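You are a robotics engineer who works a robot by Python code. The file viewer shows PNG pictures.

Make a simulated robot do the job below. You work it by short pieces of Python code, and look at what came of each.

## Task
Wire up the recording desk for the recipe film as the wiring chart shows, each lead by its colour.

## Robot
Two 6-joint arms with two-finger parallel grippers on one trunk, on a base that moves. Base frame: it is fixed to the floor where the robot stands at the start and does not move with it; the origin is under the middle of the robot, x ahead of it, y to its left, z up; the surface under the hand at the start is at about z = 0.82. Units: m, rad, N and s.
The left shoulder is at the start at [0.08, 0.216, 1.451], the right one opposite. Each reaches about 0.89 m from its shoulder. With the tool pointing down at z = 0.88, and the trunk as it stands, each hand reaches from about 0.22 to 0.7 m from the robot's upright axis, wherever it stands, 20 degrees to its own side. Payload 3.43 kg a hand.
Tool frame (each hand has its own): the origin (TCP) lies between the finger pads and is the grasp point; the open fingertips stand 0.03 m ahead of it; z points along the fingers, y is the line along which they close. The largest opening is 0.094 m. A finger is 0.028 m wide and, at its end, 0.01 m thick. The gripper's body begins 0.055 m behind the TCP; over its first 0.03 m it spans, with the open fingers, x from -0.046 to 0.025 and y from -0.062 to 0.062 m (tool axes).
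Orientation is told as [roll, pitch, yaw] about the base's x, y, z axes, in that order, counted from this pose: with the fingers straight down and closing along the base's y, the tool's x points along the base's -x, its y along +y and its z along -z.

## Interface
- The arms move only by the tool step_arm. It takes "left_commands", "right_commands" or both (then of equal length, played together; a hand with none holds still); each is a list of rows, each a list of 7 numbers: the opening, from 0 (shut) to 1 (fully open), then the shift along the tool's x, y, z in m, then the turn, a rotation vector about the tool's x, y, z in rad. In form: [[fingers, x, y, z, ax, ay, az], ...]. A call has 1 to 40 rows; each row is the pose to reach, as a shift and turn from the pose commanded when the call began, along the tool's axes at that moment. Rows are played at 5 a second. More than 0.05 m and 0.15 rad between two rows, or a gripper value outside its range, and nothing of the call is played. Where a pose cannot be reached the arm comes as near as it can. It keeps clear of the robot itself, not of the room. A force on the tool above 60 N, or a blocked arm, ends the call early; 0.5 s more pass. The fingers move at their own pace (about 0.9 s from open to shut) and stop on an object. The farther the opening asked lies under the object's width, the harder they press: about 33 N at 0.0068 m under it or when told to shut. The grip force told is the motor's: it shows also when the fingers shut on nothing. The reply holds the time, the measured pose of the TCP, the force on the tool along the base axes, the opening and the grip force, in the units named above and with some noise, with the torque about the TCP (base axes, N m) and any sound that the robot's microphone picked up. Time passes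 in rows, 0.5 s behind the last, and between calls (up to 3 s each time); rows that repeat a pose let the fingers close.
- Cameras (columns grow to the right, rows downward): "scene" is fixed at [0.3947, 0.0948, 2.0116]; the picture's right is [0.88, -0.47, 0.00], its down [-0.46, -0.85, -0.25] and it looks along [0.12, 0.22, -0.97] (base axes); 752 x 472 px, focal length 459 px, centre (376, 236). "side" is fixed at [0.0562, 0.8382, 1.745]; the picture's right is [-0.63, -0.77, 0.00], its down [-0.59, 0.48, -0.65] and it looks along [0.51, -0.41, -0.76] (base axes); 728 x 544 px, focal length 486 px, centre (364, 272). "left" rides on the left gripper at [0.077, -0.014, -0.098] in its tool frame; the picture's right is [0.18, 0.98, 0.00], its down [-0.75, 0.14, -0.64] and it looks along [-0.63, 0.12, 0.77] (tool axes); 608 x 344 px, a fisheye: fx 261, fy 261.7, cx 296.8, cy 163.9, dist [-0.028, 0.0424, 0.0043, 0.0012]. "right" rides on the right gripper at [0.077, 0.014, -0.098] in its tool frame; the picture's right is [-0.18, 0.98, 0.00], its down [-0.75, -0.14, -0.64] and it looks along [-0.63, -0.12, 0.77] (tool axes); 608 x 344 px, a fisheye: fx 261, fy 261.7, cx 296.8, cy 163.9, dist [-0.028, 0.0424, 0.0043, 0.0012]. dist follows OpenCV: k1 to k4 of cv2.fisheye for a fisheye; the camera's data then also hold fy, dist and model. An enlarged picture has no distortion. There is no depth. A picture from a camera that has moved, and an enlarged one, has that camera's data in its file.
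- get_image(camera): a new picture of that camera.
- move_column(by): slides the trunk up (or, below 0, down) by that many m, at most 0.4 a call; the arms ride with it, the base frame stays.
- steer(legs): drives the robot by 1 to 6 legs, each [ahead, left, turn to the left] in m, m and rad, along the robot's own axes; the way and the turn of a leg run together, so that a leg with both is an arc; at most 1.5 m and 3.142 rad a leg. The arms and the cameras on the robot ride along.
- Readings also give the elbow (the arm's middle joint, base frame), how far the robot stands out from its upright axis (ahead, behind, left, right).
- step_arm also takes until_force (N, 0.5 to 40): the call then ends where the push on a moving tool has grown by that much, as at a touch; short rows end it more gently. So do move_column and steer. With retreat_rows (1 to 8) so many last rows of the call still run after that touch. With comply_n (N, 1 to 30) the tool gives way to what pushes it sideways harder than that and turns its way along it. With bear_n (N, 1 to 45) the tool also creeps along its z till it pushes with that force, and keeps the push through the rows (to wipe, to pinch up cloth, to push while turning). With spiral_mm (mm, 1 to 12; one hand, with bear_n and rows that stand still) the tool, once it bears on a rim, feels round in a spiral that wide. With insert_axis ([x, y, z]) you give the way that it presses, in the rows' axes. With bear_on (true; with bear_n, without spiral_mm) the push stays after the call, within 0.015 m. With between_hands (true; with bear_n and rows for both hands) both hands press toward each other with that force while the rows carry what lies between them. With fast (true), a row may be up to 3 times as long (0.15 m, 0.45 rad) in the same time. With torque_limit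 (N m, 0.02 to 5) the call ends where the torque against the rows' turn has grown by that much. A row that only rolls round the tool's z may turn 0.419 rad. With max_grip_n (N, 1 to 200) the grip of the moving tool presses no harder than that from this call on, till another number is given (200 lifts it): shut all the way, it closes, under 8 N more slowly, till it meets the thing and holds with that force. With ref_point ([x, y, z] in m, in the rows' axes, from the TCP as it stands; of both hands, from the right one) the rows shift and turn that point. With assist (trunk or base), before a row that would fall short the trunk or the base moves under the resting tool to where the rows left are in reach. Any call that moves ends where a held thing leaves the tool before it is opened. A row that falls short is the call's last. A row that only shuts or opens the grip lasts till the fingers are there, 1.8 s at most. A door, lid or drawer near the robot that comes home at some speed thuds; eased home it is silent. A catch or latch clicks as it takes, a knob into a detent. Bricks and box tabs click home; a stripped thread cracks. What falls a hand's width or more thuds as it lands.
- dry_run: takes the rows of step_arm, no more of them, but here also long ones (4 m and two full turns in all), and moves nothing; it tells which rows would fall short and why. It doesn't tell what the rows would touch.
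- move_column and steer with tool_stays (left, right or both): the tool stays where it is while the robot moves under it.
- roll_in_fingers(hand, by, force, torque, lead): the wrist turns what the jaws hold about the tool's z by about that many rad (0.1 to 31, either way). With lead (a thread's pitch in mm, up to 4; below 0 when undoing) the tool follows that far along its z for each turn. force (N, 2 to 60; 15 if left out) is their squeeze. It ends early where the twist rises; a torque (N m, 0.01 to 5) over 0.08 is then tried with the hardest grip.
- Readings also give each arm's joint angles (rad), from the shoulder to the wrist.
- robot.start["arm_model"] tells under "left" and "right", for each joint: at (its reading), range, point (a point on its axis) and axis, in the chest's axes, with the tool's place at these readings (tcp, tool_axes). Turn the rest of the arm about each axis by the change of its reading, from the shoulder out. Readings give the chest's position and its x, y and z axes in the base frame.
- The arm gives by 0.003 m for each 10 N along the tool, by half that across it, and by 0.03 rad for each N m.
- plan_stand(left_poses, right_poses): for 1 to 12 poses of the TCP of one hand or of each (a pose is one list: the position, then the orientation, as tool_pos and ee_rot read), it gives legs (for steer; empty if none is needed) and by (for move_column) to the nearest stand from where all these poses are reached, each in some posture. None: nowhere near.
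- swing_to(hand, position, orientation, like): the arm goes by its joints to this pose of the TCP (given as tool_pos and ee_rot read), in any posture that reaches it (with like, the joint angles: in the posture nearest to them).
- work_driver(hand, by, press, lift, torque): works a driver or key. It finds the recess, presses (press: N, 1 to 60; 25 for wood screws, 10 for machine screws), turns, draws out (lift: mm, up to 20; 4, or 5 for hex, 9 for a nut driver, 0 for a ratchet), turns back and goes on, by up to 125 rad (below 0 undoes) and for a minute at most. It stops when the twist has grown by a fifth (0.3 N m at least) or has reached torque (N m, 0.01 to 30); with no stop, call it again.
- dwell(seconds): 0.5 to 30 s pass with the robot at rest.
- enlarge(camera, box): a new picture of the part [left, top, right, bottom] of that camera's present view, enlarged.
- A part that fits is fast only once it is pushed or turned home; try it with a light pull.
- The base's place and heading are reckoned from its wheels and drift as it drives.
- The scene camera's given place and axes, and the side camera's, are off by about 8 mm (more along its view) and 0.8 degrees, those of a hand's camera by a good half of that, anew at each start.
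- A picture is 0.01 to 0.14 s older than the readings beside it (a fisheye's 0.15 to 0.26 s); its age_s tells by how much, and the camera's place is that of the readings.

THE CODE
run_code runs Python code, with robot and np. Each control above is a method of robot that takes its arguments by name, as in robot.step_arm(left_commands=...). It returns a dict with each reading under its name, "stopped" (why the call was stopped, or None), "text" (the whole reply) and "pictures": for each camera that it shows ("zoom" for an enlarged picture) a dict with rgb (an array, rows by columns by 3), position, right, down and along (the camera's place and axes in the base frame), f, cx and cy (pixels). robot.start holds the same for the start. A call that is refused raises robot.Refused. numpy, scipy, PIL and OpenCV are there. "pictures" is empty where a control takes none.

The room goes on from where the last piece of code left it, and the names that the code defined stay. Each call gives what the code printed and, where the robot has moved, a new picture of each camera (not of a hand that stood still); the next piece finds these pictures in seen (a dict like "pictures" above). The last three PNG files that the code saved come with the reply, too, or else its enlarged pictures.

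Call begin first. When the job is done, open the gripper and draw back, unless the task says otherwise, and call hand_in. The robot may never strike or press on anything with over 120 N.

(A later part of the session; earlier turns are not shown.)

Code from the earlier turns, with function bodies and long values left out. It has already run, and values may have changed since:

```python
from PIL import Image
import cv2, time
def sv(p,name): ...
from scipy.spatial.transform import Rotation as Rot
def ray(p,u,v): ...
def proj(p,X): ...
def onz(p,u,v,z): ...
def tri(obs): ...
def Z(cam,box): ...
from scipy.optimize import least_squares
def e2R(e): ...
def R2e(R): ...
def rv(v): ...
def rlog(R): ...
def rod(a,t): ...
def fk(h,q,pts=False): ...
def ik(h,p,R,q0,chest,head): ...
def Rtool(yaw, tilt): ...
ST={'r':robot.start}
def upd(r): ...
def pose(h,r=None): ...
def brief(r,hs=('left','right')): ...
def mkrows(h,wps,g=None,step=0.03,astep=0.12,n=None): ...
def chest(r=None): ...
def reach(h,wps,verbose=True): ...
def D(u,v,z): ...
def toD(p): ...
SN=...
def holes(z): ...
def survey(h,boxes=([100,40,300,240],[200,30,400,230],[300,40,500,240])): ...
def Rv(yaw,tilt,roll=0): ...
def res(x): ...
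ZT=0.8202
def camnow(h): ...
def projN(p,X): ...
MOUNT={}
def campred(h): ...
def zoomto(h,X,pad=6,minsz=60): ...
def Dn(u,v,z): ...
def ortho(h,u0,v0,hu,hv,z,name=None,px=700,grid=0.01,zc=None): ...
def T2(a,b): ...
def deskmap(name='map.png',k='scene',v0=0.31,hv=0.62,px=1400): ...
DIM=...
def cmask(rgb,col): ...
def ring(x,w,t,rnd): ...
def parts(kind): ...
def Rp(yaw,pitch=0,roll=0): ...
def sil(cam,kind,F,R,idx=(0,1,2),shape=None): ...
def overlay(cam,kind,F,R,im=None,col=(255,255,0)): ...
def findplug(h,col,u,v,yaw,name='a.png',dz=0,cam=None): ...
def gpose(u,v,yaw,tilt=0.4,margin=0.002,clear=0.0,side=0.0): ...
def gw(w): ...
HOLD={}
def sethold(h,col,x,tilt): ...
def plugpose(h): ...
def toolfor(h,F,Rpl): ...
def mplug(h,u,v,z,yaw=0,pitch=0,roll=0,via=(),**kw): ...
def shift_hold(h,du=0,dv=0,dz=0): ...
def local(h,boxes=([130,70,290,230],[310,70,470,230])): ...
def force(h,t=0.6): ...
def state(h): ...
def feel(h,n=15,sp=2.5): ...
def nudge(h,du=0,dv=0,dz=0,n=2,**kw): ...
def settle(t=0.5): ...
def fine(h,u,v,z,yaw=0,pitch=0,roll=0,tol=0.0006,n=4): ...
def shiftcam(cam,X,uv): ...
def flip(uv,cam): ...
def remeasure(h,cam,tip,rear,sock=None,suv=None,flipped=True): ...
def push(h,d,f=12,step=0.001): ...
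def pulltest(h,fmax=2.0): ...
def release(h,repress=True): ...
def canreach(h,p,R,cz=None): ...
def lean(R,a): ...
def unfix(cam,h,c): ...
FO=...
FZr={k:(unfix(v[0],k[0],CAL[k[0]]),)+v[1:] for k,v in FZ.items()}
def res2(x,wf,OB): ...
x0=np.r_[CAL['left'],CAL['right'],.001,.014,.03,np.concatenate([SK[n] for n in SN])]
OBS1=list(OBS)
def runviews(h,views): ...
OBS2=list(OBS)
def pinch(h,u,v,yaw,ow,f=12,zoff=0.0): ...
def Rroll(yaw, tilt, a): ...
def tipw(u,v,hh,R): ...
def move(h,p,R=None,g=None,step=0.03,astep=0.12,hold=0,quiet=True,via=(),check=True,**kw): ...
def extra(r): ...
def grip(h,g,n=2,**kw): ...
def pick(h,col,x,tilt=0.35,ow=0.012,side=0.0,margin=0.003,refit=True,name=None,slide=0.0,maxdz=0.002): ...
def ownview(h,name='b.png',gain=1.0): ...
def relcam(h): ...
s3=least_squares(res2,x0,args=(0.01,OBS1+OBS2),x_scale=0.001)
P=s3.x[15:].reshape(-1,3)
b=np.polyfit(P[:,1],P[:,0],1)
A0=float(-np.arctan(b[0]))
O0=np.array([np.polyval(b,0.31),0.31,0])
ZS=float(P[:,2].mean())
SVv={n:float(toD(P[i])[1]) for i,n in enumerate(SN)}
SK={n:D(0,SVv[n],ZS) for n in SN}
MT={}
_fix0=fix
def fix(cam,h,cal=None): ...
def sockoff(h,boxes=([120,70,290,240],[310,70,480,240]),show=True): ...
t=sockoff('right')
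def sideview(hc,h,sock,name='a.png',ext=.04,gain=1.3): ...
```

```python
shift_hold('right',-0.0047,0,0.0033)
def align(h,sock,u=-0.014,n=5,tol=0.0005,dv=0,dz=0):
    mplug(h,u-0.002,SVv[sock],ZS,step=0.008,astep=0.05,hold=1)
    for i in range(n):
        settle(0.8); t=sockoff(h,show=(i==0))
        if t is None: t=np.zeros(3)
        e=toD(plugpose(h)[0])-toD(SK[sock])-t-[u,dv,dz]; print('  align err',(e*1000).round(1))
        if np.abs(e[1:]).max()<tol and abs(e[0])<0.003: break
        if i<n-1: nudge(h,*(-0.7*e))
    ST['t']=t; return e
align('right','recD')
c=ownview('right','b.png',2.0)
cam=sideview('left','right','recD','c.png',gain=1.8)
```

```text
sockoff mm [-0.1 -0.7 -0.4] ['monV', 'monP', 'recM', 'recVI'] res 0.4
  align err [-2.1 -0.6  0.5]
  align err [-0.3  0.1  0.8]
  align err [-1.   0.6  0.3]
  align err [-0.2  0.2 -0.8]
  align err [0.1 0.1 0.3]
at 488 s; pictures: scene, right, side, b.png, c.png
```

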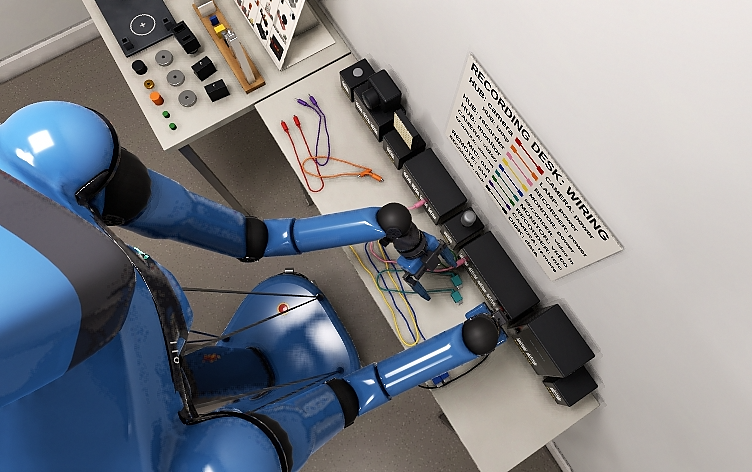

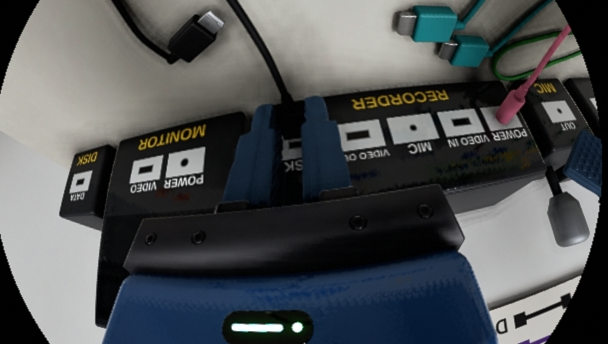

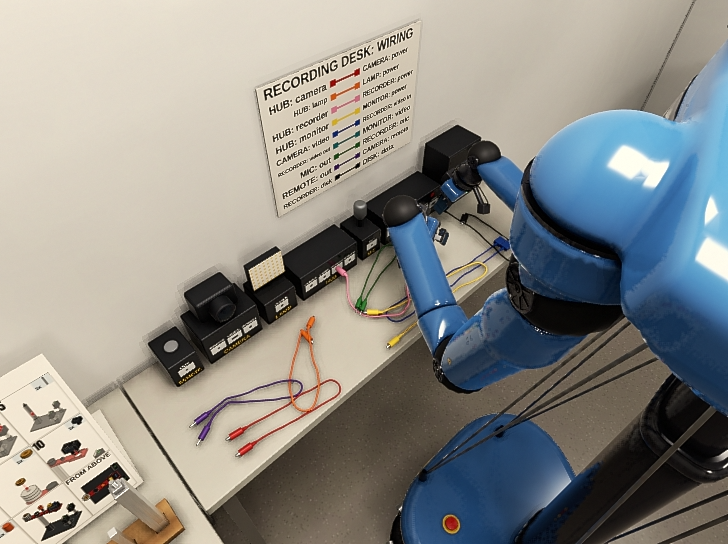

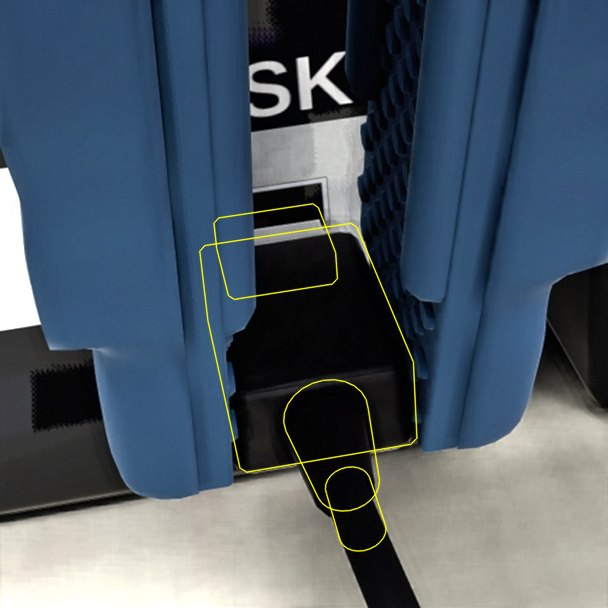

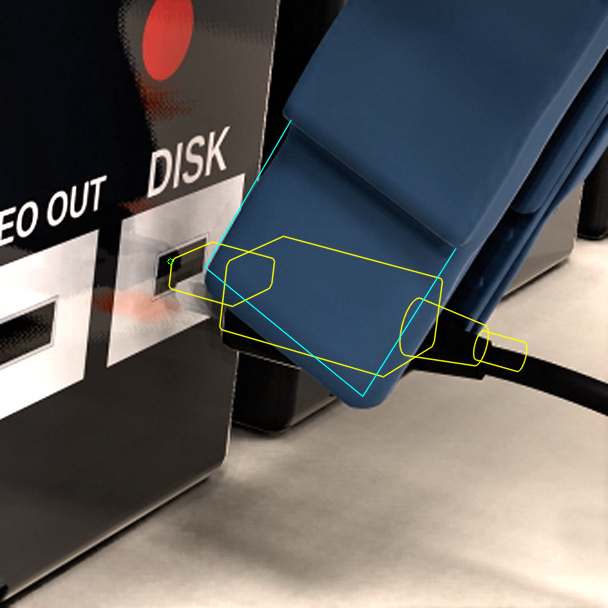

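```python
shift_hold('right',0.0008,0,-0.0011)
align('right','recD',u=-0.013)
def depth(h):
    f=force(h); F=toD(plugpose(h)[0])-ST['t']; print('  plug u=%.1f mm'%(F[0]*1000),'F',f.round(1),'w',ST['r'][h+'_width']); return F[0],f
r=push('right',0.016,7); depth('right')
cam=sideview('left','right','recD','c.png',gain=1.8)
```

```text
sockoff mm [-0.1 -1.  -0.7] ['monV', 'monP', 'recM', 'recVI'] res 0.4
  align err [-2.9 -0.1  0.4]
  >> stopped in row 12 (right hand): the force on the tool changed by as much as was asked; the commanded pose now 
  plug u=-7.4 mm F [-2.  -3.   0.1] w 0.0166
at 493 s; pictures: scene, right, side, c.png
```

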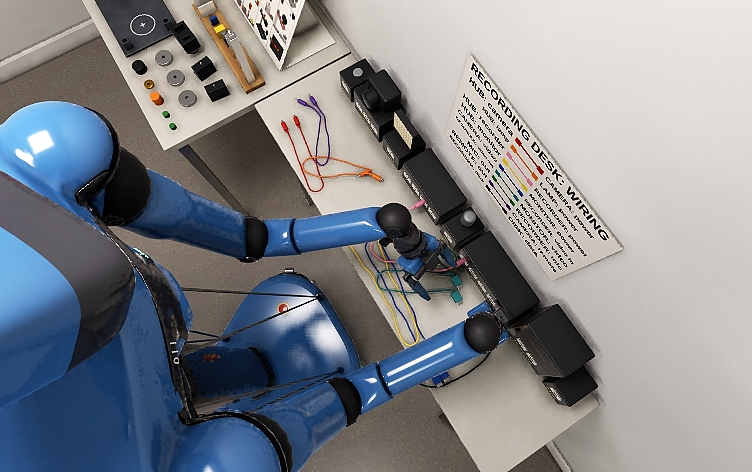

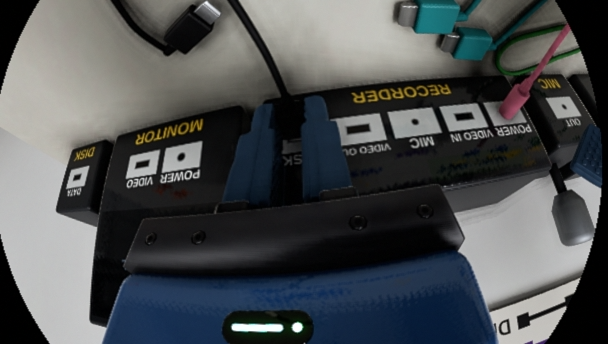

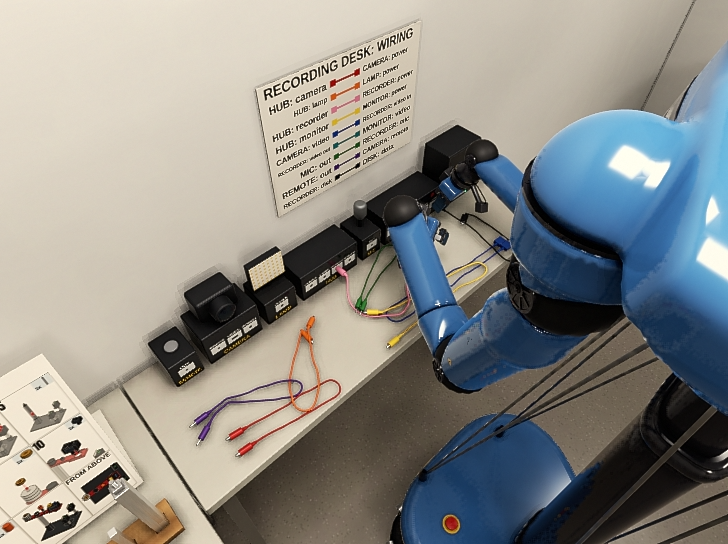

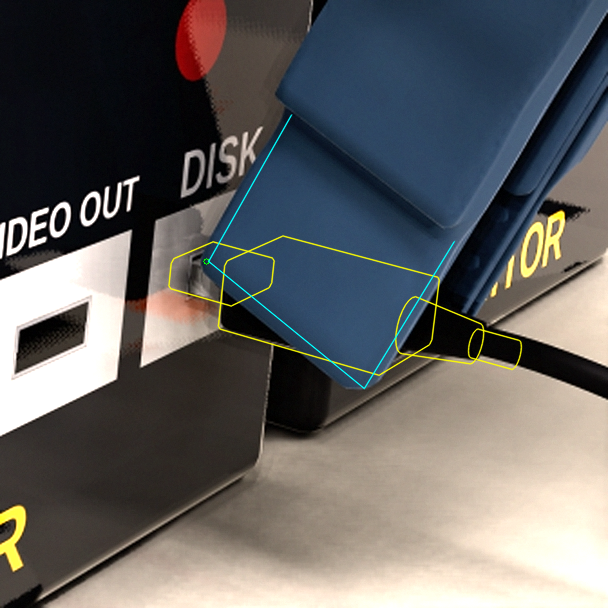

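```python
nudge('right',0,-0.0008,0)
r=push('right',0.014,13); depth('right')
cam=sideview('left','right','recD','c.png',gain=1.8)
```

```text
>> heard: snap
  >> stopped in row 14 (right hand): the force on the tool changed by as much as was asked; the commanded pose now 
  plug u=-0.8 mm F [-3.6  0.3  0.9] w 0.0166
at 498 s; pictures: scene, right, side, c.png
```

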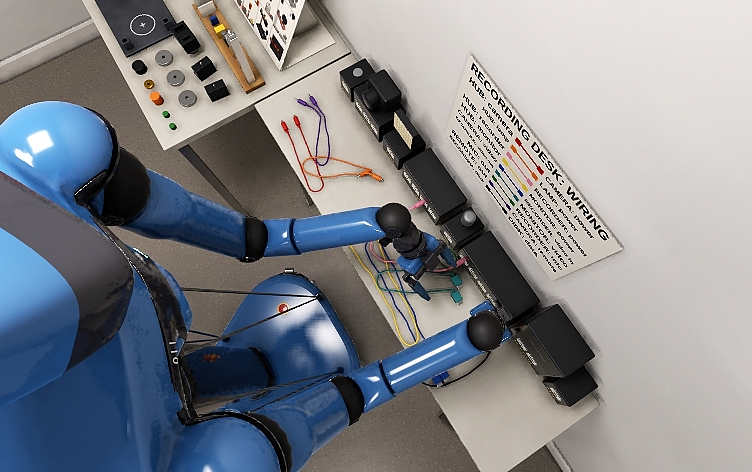

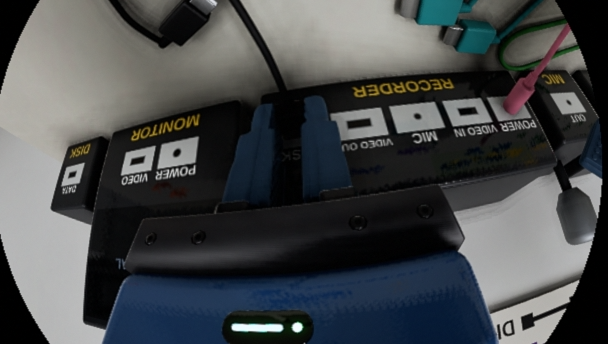

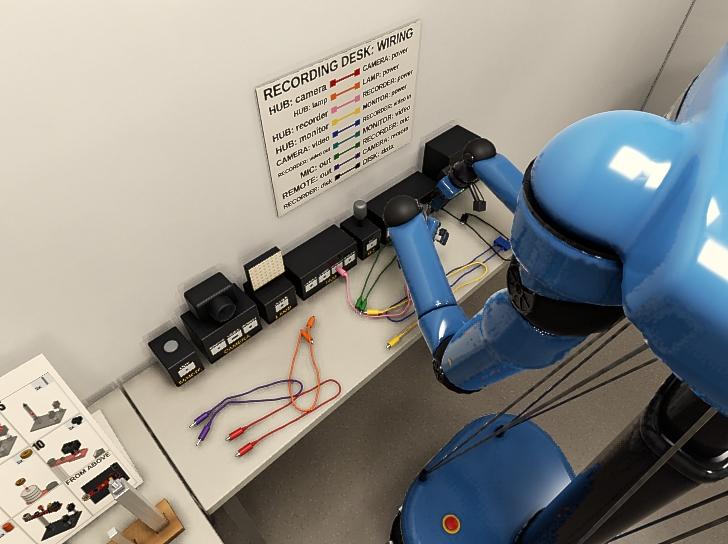

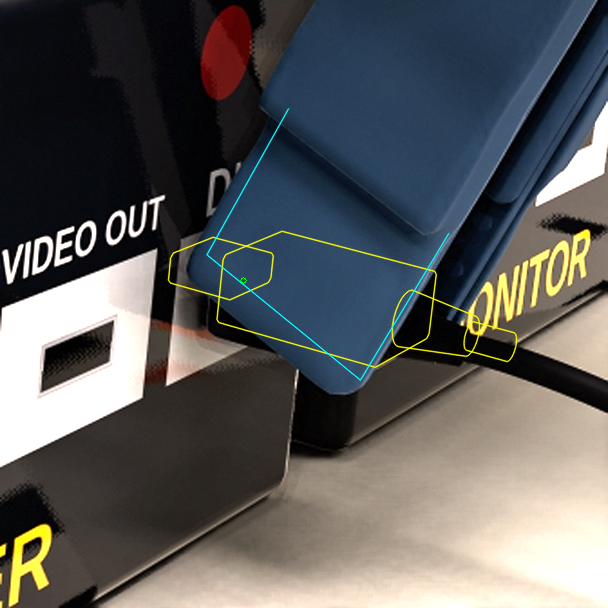

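```python
def regrip(h,back=0.004):
    nudge(h,-0.0015); grip(h,gw(DIM[HOLD[h]['kind']]['w']+0.007),2); nudge(h,-back,n=2); settle(0.5); grip(h,0.0,2)
regrip('right',0.003)
push('right',0.009,12); depth('right')
print(pulltest('right'))
release('right')
def look(hc,sock,name='a.png',gain=1.5):
    settle(0.5); cam=zoomto(hc,[SK[sock]+[a,0,b] for a in(-.045,.01) for b in(-.015,.015)],minsz=50)
    im=np.clip(cam['rgb']*gain,0,255).astype(np.uint8); Image.fromarray(im[::-1,::-1]).save(name); return cam
cam=look('left','recD',gain=2.2)
move('left',D(-0.14,0.25,0.97),Rv(-1.0,0.6))
move('right',D(-0.07,-0.02,0.93),Rv(0.7,0.35),g=gw(0.04),hold=2)
o=ortho('right',-0.09,0.0,0.06,0.07,ZT+0.005,'b.png',grid=0.01,px=600)
```

```text
grip w=0.0239 f=0
  grip w=0.0168 f=33
  >> stopped in row 8 (right hand): the force on the tool changed by as much as was asked; the commanded pose now l
  plug u=-2.4 mm F [-4.2  0.7  0.4] w 0.0168
  plug [ -2.5  45.9 859.8] F [-3.7  1.8  0.2] w 0.0168
  pull: F [2.5 1.  0.2] moved mm 0.0
True
  >> stopped in row 6 (right hand): the force on the tool changed by as much as was asked; the commanded pose now l
  grip w=0.0251 f=0
at 519 s; pictures: scene, right, left, side, a.png, b.png
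```

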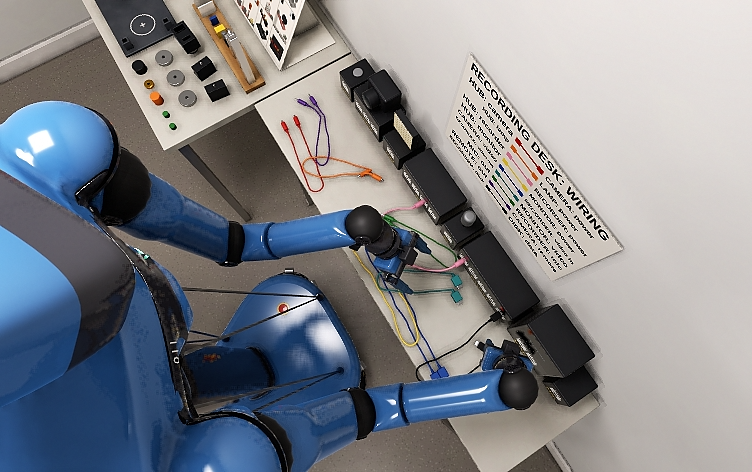

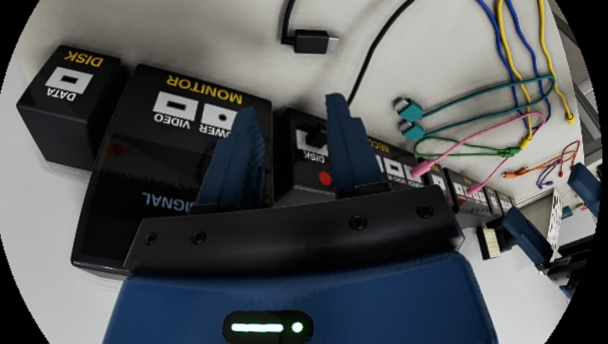

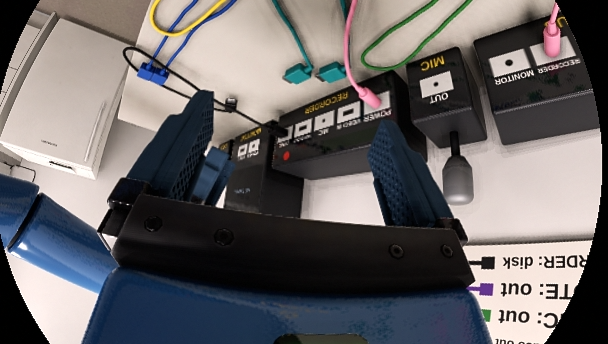

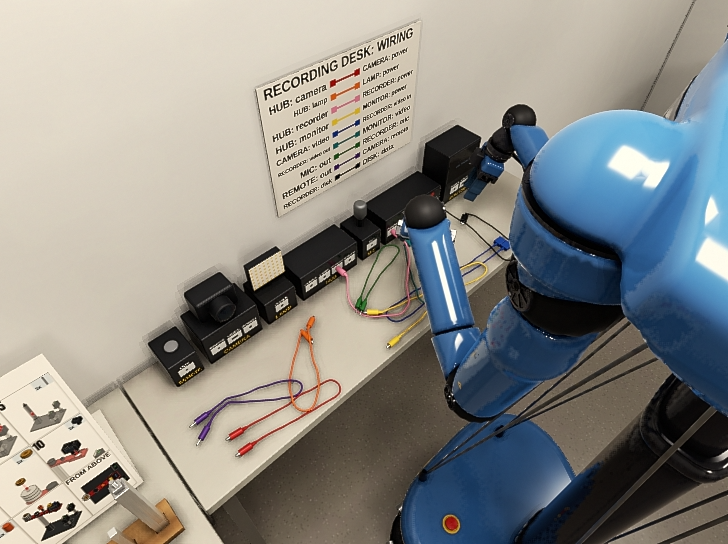

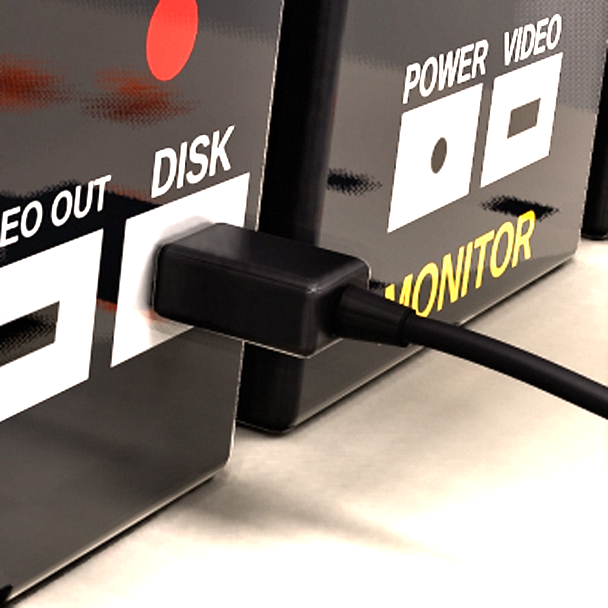

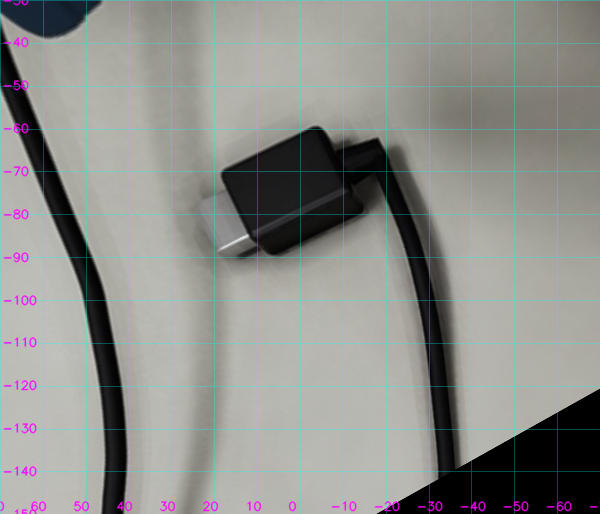

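```python
def pinch(h,u,v,yaw,ow,f=12,zoff=0.0,maxdz=0.0025):
    R=Rv(yaw,0.0); p=D(u,v,ZT+0.0304+zoff)
    move(h,p+[0,0,0.025],R,g=gw(ow),hold=1)
    r=move(h,p+[0,0,0.007],R,step=0.005,until_force=3.5)
    if r['stopped']: print('early touch',r[h+'_tool_pos'][2]-p[2]); return False
    r=move(h,p+[0,0,-0.004],R,step=0.0015,until_force=2.8)
    dz=r[h+'_tool_pos'][2]-p[2]; print('touch dz %.4f'%dz)
    if dz>maxdz: return False
    grip(h,0.0,4,max_grip_n=f); return True
move('right',D(-0.11,-0.03,0.91),Rv(0.08,0.0))
if pinch('right',-0.108,-0.030,0.1,0.02):
    move('right',D(-0.115,-0.13,0.865),Rv(0.3,0),via=[(D(-0.11,-0.06,0.875),Rv(0.2,0))],step=0.012)
    move('right',D(-0.15,-0.145,0.854),Rv(0.3,0),step=0.008)
    grip('right',gw(0.02),2,max_grip_n=200)
    move('right',D(-0.13,-0.13,0.92),Rv(0.6,0.3),g=gw(0.04),via=[(D(-0.15,-0.145,0.89),None)],hold=2)
o=ortho('right',-0.11,-0.10,0.07,0.08,ZT+0.005,'b.png',grid=0.01,px=600)
_=ortho('scene',-0.13,-0.02,0.15,0.25,ZT+0.003,'c.png',px=900,grid=0.05)
```

```text
touch dz 0.0004
  grip w=0.0035 f=14
  grip w=0.0205 f=0
at 533 s; pictures: scene, right, side, b.png, c.png
```

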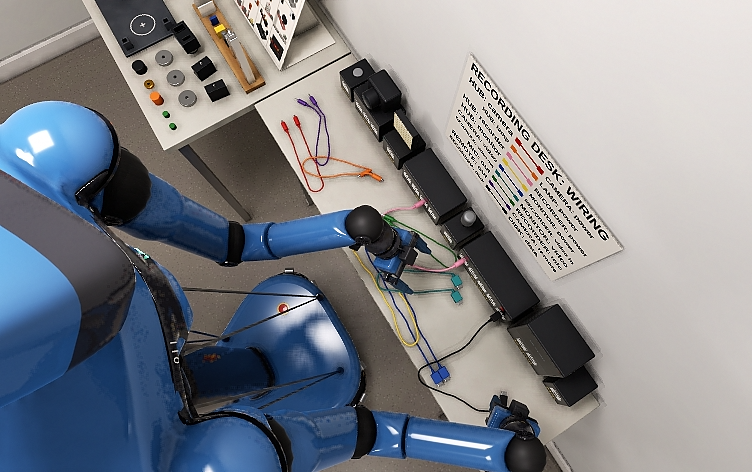

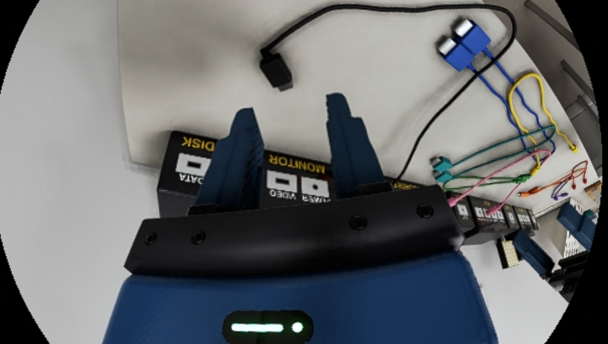

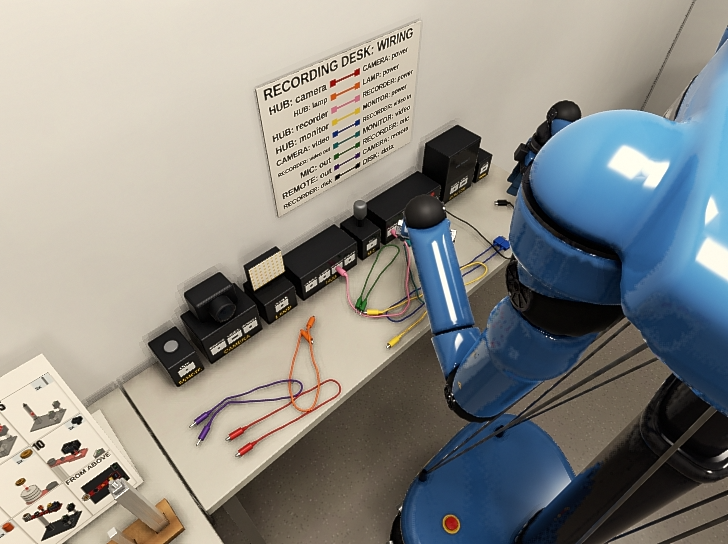

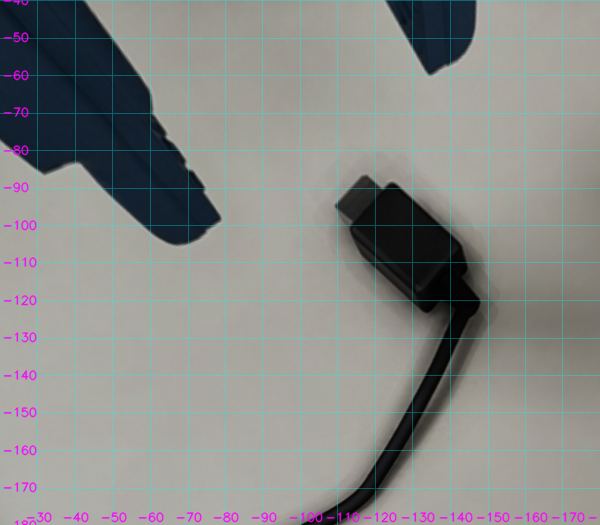

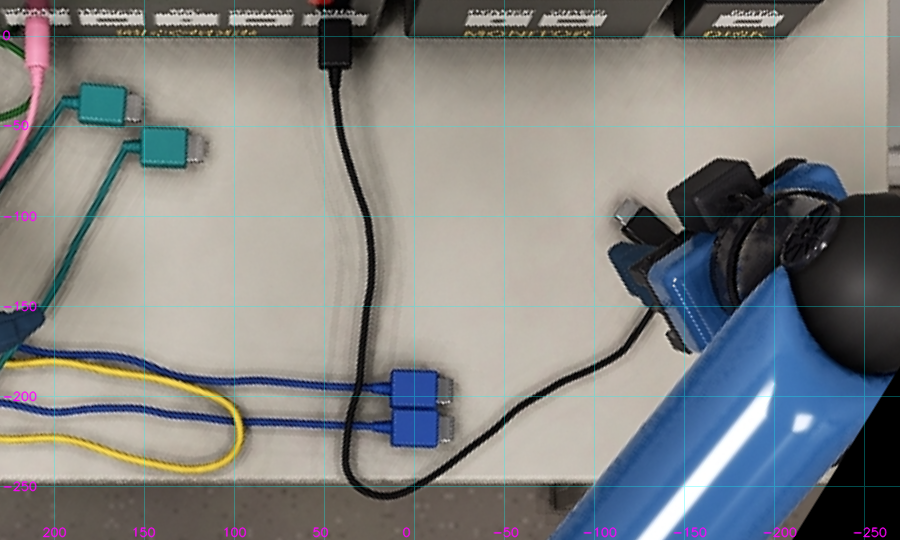

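```python
x=pick('right','black',[-0.096,-0.120,0.78],tilt=0.45,ow=0.010,margin=0.0035,name='a.png')
mplug('right',-0.10,-0.12,0.88,0.7,step=0.012)
mplug('right',-0.09,-0.17,1.02,0.2,0.25,step=0.015)
mplug('right',-0.04,SVv['disk'],ZS+0.005,0,via=[(-0.07,-0.2,0.93,0,0.1)],step=0.015,astep=0.08)
align('right','disk',u=-0.018,n=3)
c=ownview('right','b.png',2.0)
move('left',D(-0.10,0.10,0.94),Rv(-1.3,0.75),g=1.0,hold=2)
def sideview(hc,h,sock,name='a.png',ext=.04,gain=1.5):
    settle(0.5); tt=Rp(0)@ST['t']
    F,Rl=plugpose(h); F=F-tt; cam=zoomto(hc,[F+[a,0,b] for a in(-ext,ext*.7) for b in(-.015,.015)],minsz=40)
    im=np.clip(cam['rgb']*gain,0,255).astype(np.uint8)
    # anchor on a visible hole near the target
    best=None
    for c in holes(cam):
        for n in SN:
            d=c-proj(cam,SK[n]); sc_=cam['f']/np.linalg.norm(SK[n]-cam['position'])
            if np.linalg.norm(d)/sc_<0.005 and abs(SVv[n]-SVv[sock])<0.1 and (best is None or abs(SVv[n]-SVv[sock])<best[0]): best=(abs(SVv[n]-SVv[sock]),n,c)
    if best: cam=shiftcam(cam,SK[best[1]],best[2]); print('  anchored on',best[1])
    im=overlay(cam,HOLD[h]['kind'],F,Rl,im=im); uv=proj(cam,SK[sock]); cv2.circle(im,tuple(int(round(a)) for a in uv),3,(0,255,0),1)
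    print('  px/mm %.1f'%(cam['f']/np.linalg.norm(F-cam['position'])/1000))
    Image.fromarray(im[::-1,::-1]).save(name); return cam
cam=sideview('left','right','disk','c.png',gain=1.8)
```

```text
plug black u,v,yaw [-0.1004 -0.1232  0.7855] fill 0.922
touch dz -0.0004
  grip w=0.0167 f=33
hold [-0.0135  0.      0.0373]
  sockoff mm [-0.9 -1.5 -0.1] ['monV', 'monP'] res 0.3
  align err [-1.1  0.2  0. ]
  anchored on disk
  px/mm 5.4
at 551 s; pictures: scene, right, left, side, a.png, b.png, c.png
```

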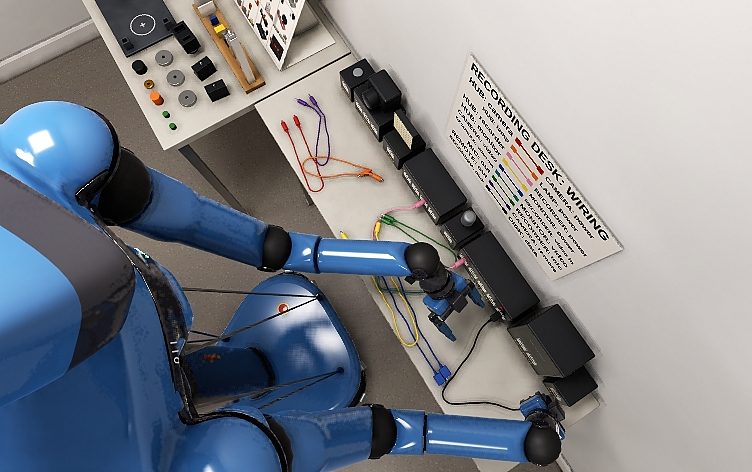

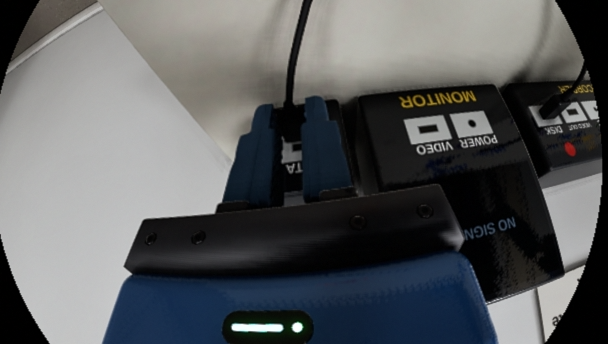

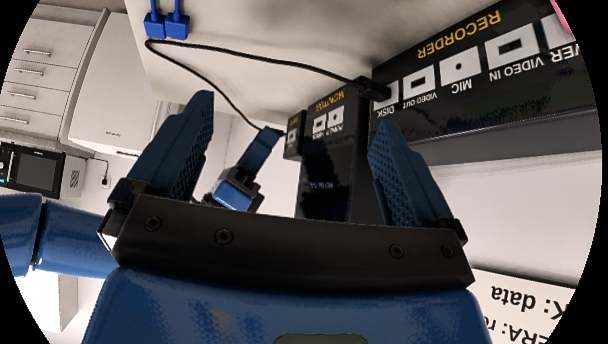

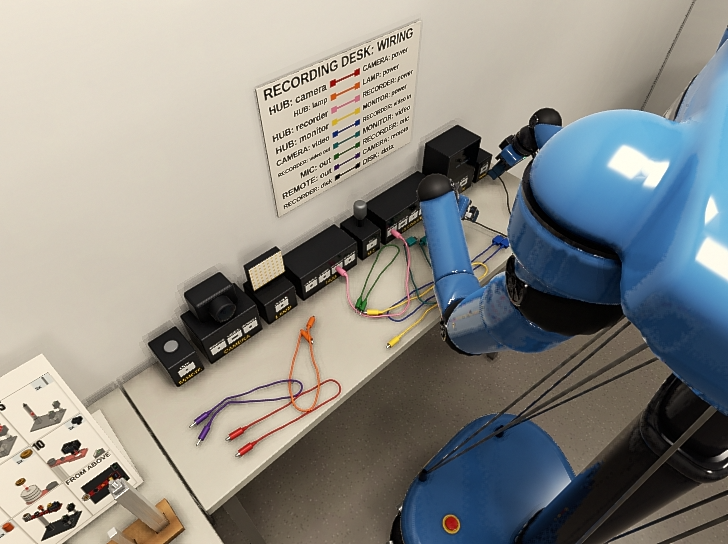

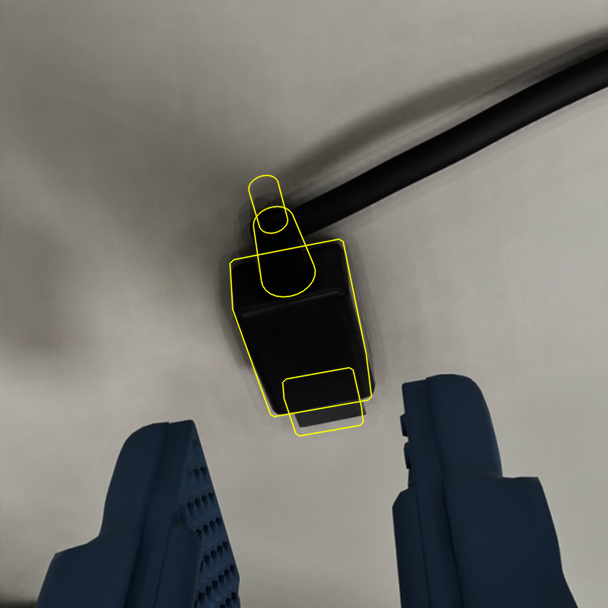

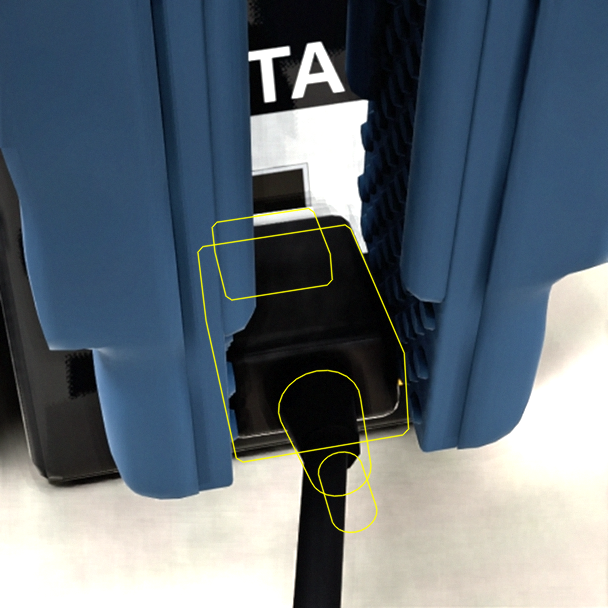

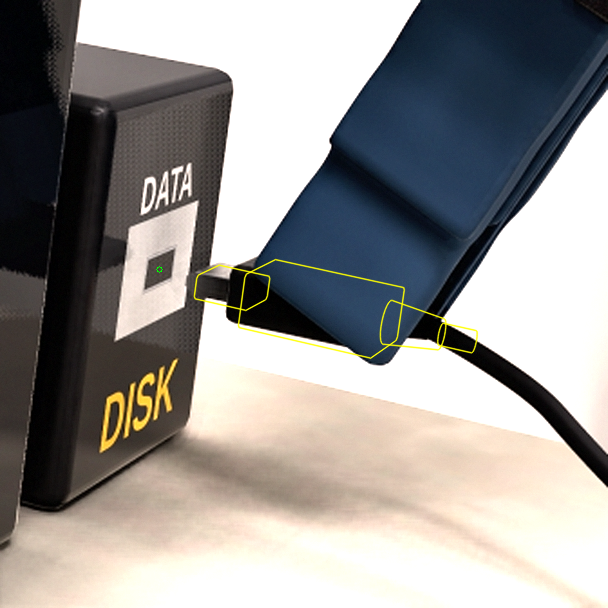

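```python
def pitch_hold(h,a): H=HOLD[h]; H['R']=H['R']@rv([0,-a,0])
shift_hold('right',0.0018,0,-0.0003); pitch_hold('right',-0.055)
def insert(h,sock,f=13):
    pin=DIM[HOLD[h]['kind']]['pin']
    align(h,sock,u=-pin-0.003,n=4,tol=0.0006)
    push(h,0.012,6); u,F=depth(h)
    snapped=False
    for i in range(4):
        if u<-pin+0.0012 and i>0: print('  on the rim'); return False
        lat=np.clip(F[1:]*0.00025,-0.001,0.001)
        if np.abs(F[1:]).max()>1.5: nudge(h,0,*lat)
        r=push(h,max(-u,0)+0.009,f if u>-pin+0.0012 else 8); u,F=depth(h)
        if 'snap' in r['text']: return True
        if u>-0.0005: break
    return False
ok=insert('right','disk'); print(ok)
cam=sideview('left','right','disk','c.png',gain=1.8)
```

```text
sockoff mm [ 0.7 -1.5 -0.1] ['monV'] res 0.1
  align err [-1.8  0.7  0.1]
  align err [-0.1 -0.  -0.1]
  >> stopped in row 10 (right hand): the force on the tool changed by as much as was asked; the commanded pose now 
  plug u=-7.4 mm F [-2.2 -1.3  0.1] w 0.0165
  >> heard: snap
  >> stopped in row 14 (right hand): the force on the tool changed by as much as was asked; the commanded pose now 
  plug u=-2.1 mm F [-3.  -0.1  1.4] w 0.0165
True
  px/mm 5.3
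at 562 s; pictures: scene, right, side, c.png
```

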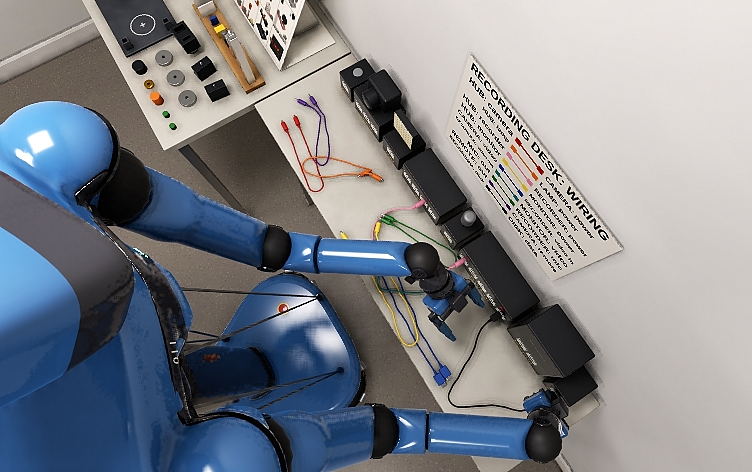

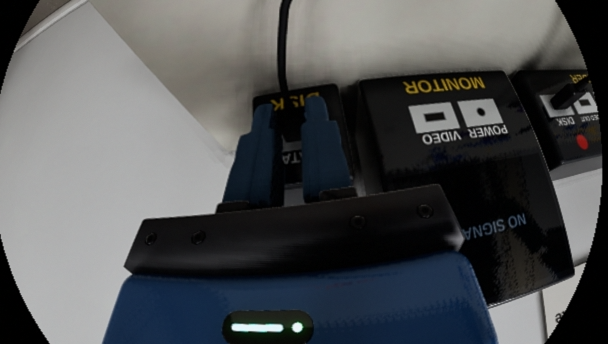

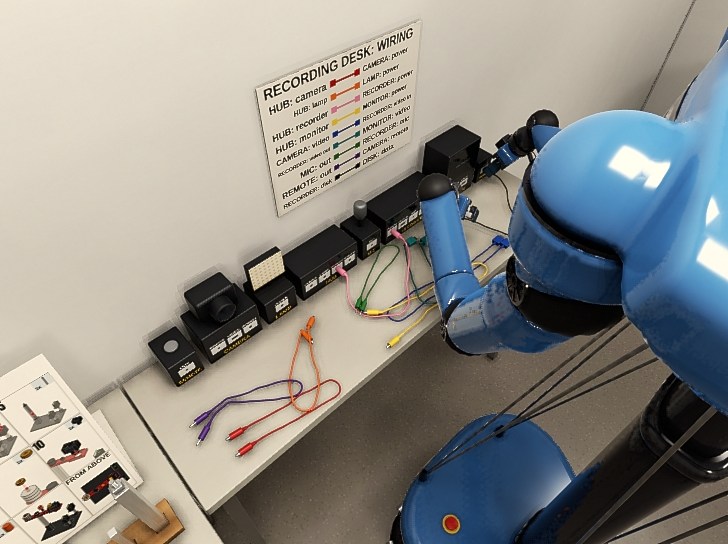

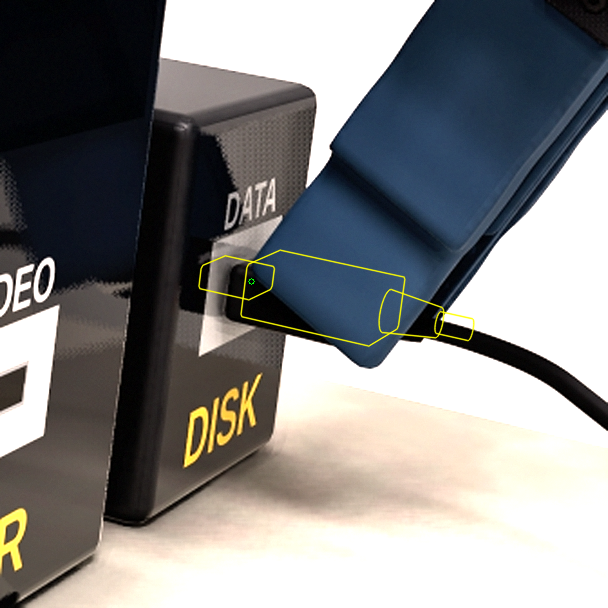

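```python
print(pulltest('right'))
release('right')
cam=look('left','disk',gain=1.8)
move('right',D(-0.14,-0.12,0.97),Rv(0,0.45))
move('left',D(-0.085,0.10,0.925),Rv(-1.4,0.15),g=gw(0.06),hold=2); settle()
o=ortho('left',-0.085,0.16,0.08,0.07,ZT+0.005,'b.png',grid=0.01,px=700)
```

```text
plug [  -2.3 -175.8  859.2] F [-3.2  0.   0.9] w 0.0165
  pull: F [ 3.1 -0.4  1.4] moved mm -0.0
True
  >> stopped in row 6 (right hand): the force on the tool changed by as much as was asked; the commanded pose now l
  grip w=0.0247 f=0
at 574 s; pictures: scene, right, left, side, a.png, b.png
```

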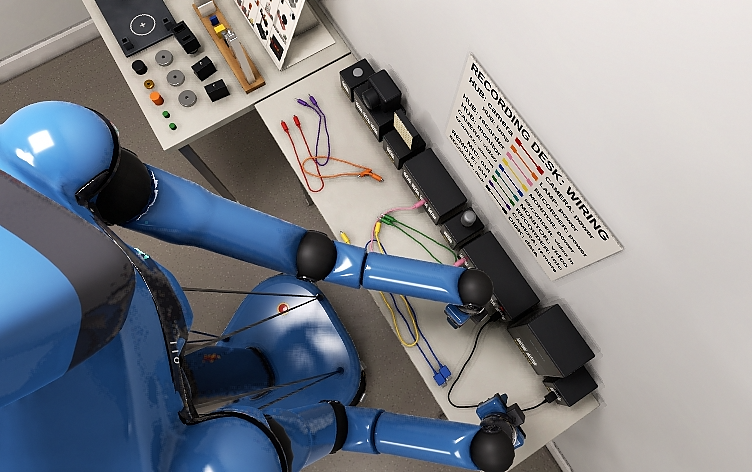

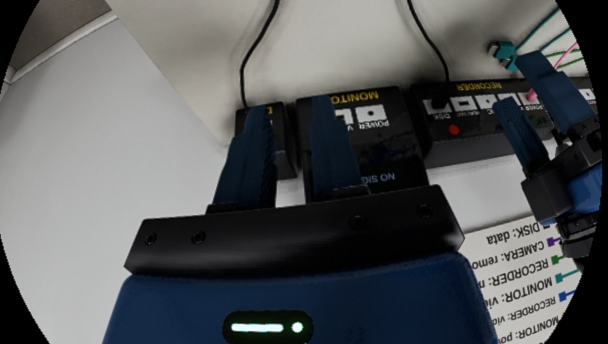

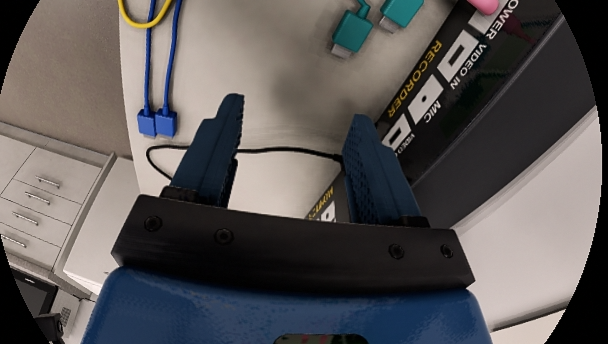

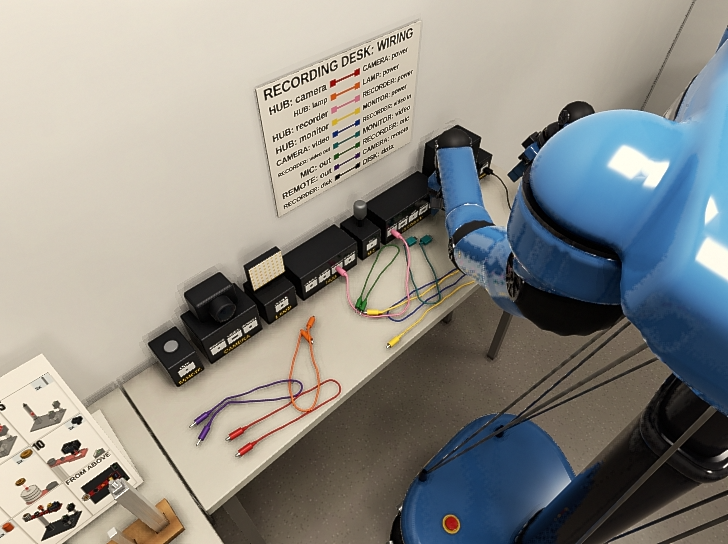

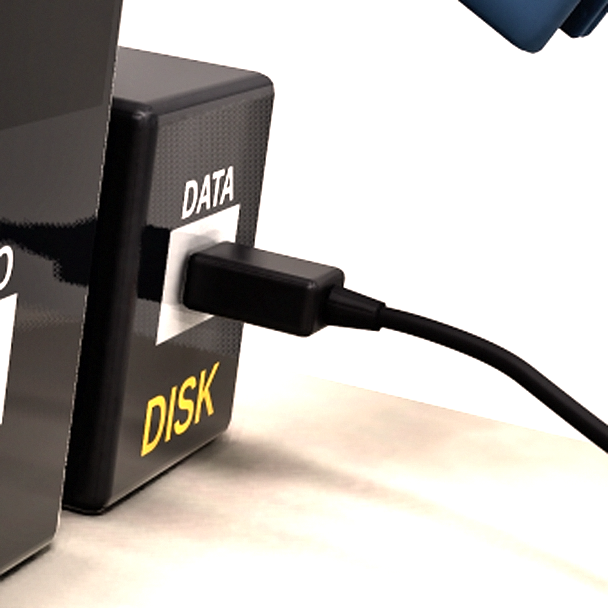

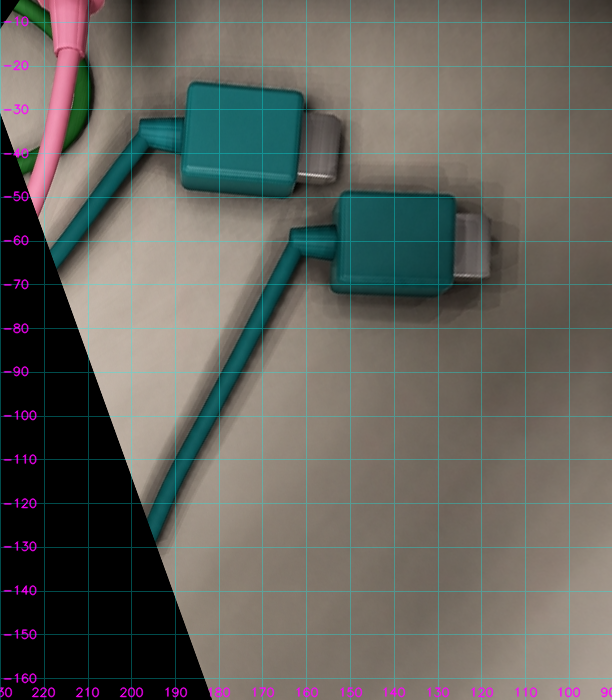

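```python
move('left',D(-0.15,0.45,0.98),Rv(-0.8,0.55),via=[(D(-0.12,0.25,0.97),Rv(-1.2,0.4))])
p,R=gpose(-0.061,0.127,-1.6,0.45,margin=0.003,side=-0.011)
move('right',p+[0,0,0.05],R,g=gw(0.05),via=[(D(-0.13,0.05,0.95),Rv(-0.9,0.45))])
move('right',p+[0,0,0.03],R,hold=2); settle()
x=findplug('right','teal',-0.061,0.127,-1.6)
```

```text
plug teal u,v,yaw [-0.0614  0.1273 -1.6072] fill 0.909
at 583 s; pictures: scene, right, left, side, a.png
```

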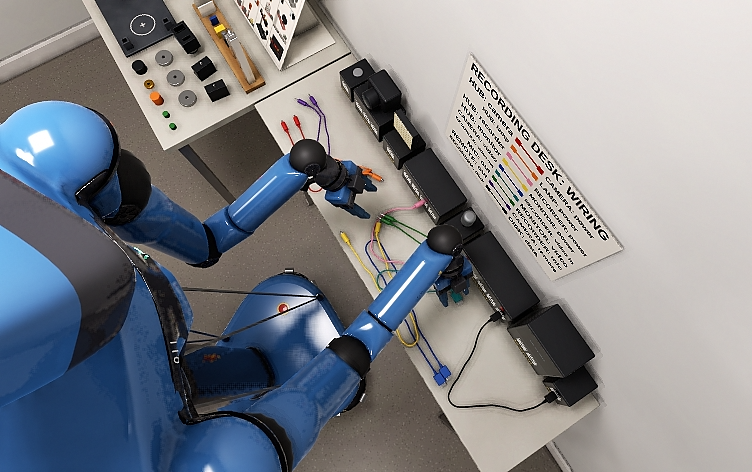

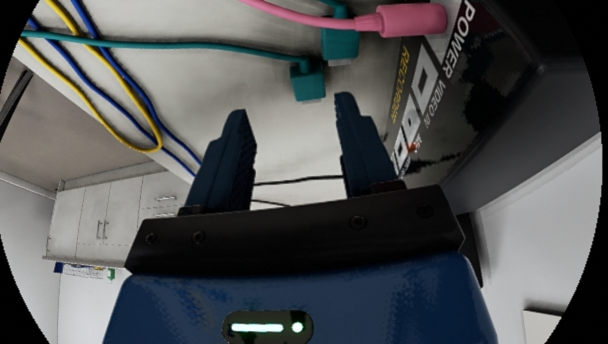

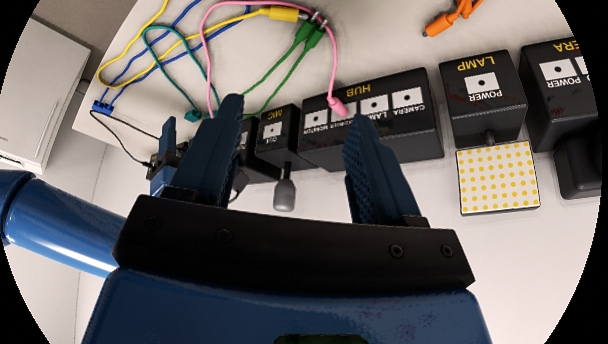

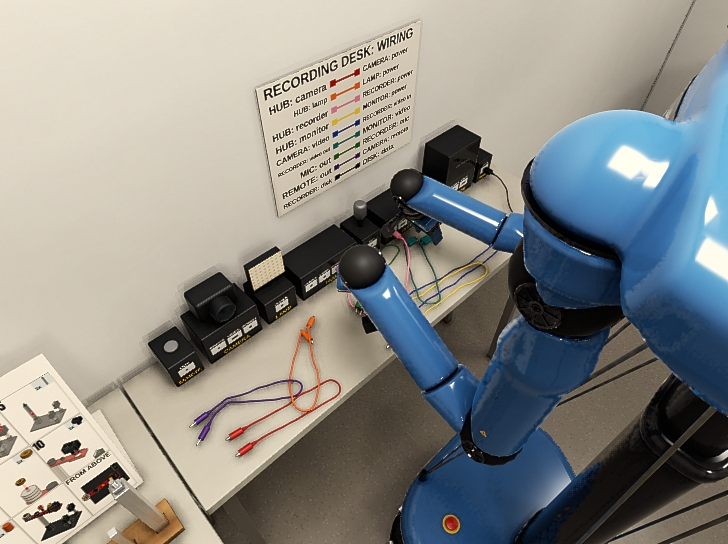

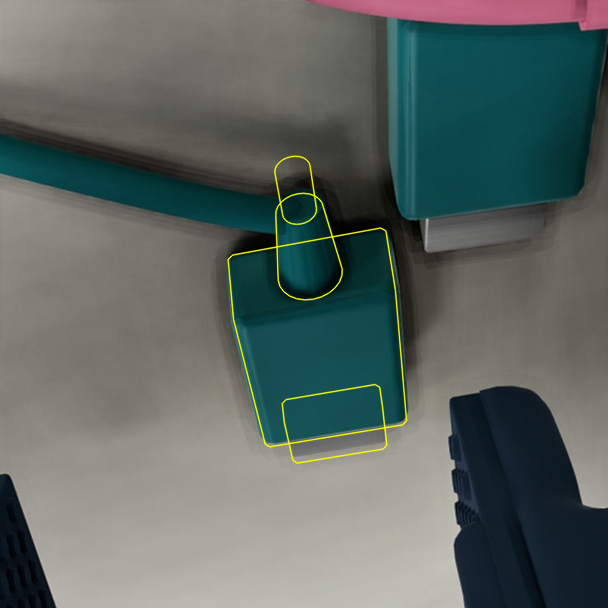

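```python
x=pick('right','teal',x,tilt=0.45,ow=0.008,side=-0.011,margin=0.003,refit=False,slide=0.007)
c=ownview('right','a.png',1.5)
mplug('right',-0.085,0.115,0.87,-1.5,step=0.012)
mplug('right',-0.11,0.03,0.96,-0.7,0.1,step=0.018)
mplug('right',-0.05,SVv['monV'],ZS+0.01,0,via=[(-0.09,-0.07,0.94,0,0.05)],step=0.015,astep=0.08)
align('right','monV',u=-0.018,n=2)
c=ownview('right','b.png',1.5)
move('left',D(-0.10,0.09,0.94),Rv(-1.3,0.75),g=1.0,hold=2,via=[(D(-0.13,0.25,0.97),Rv(-1.2,0.6))])
cam=sideview('left','right','monV','c.png',gain=1.5)
```

```text
touch dz -0.0005
  grip w=0.0200 f=34
hold [-0.0133  0.      0.0375]
  no holes
  align err [-3.5 -0.8  0.2]
  no holes
  align err [-0.4 -0.9 -0.1]
  px/mm 6.9
at 605 s; pictures: scene, right, left, side, a.png, b.png, c.png
```

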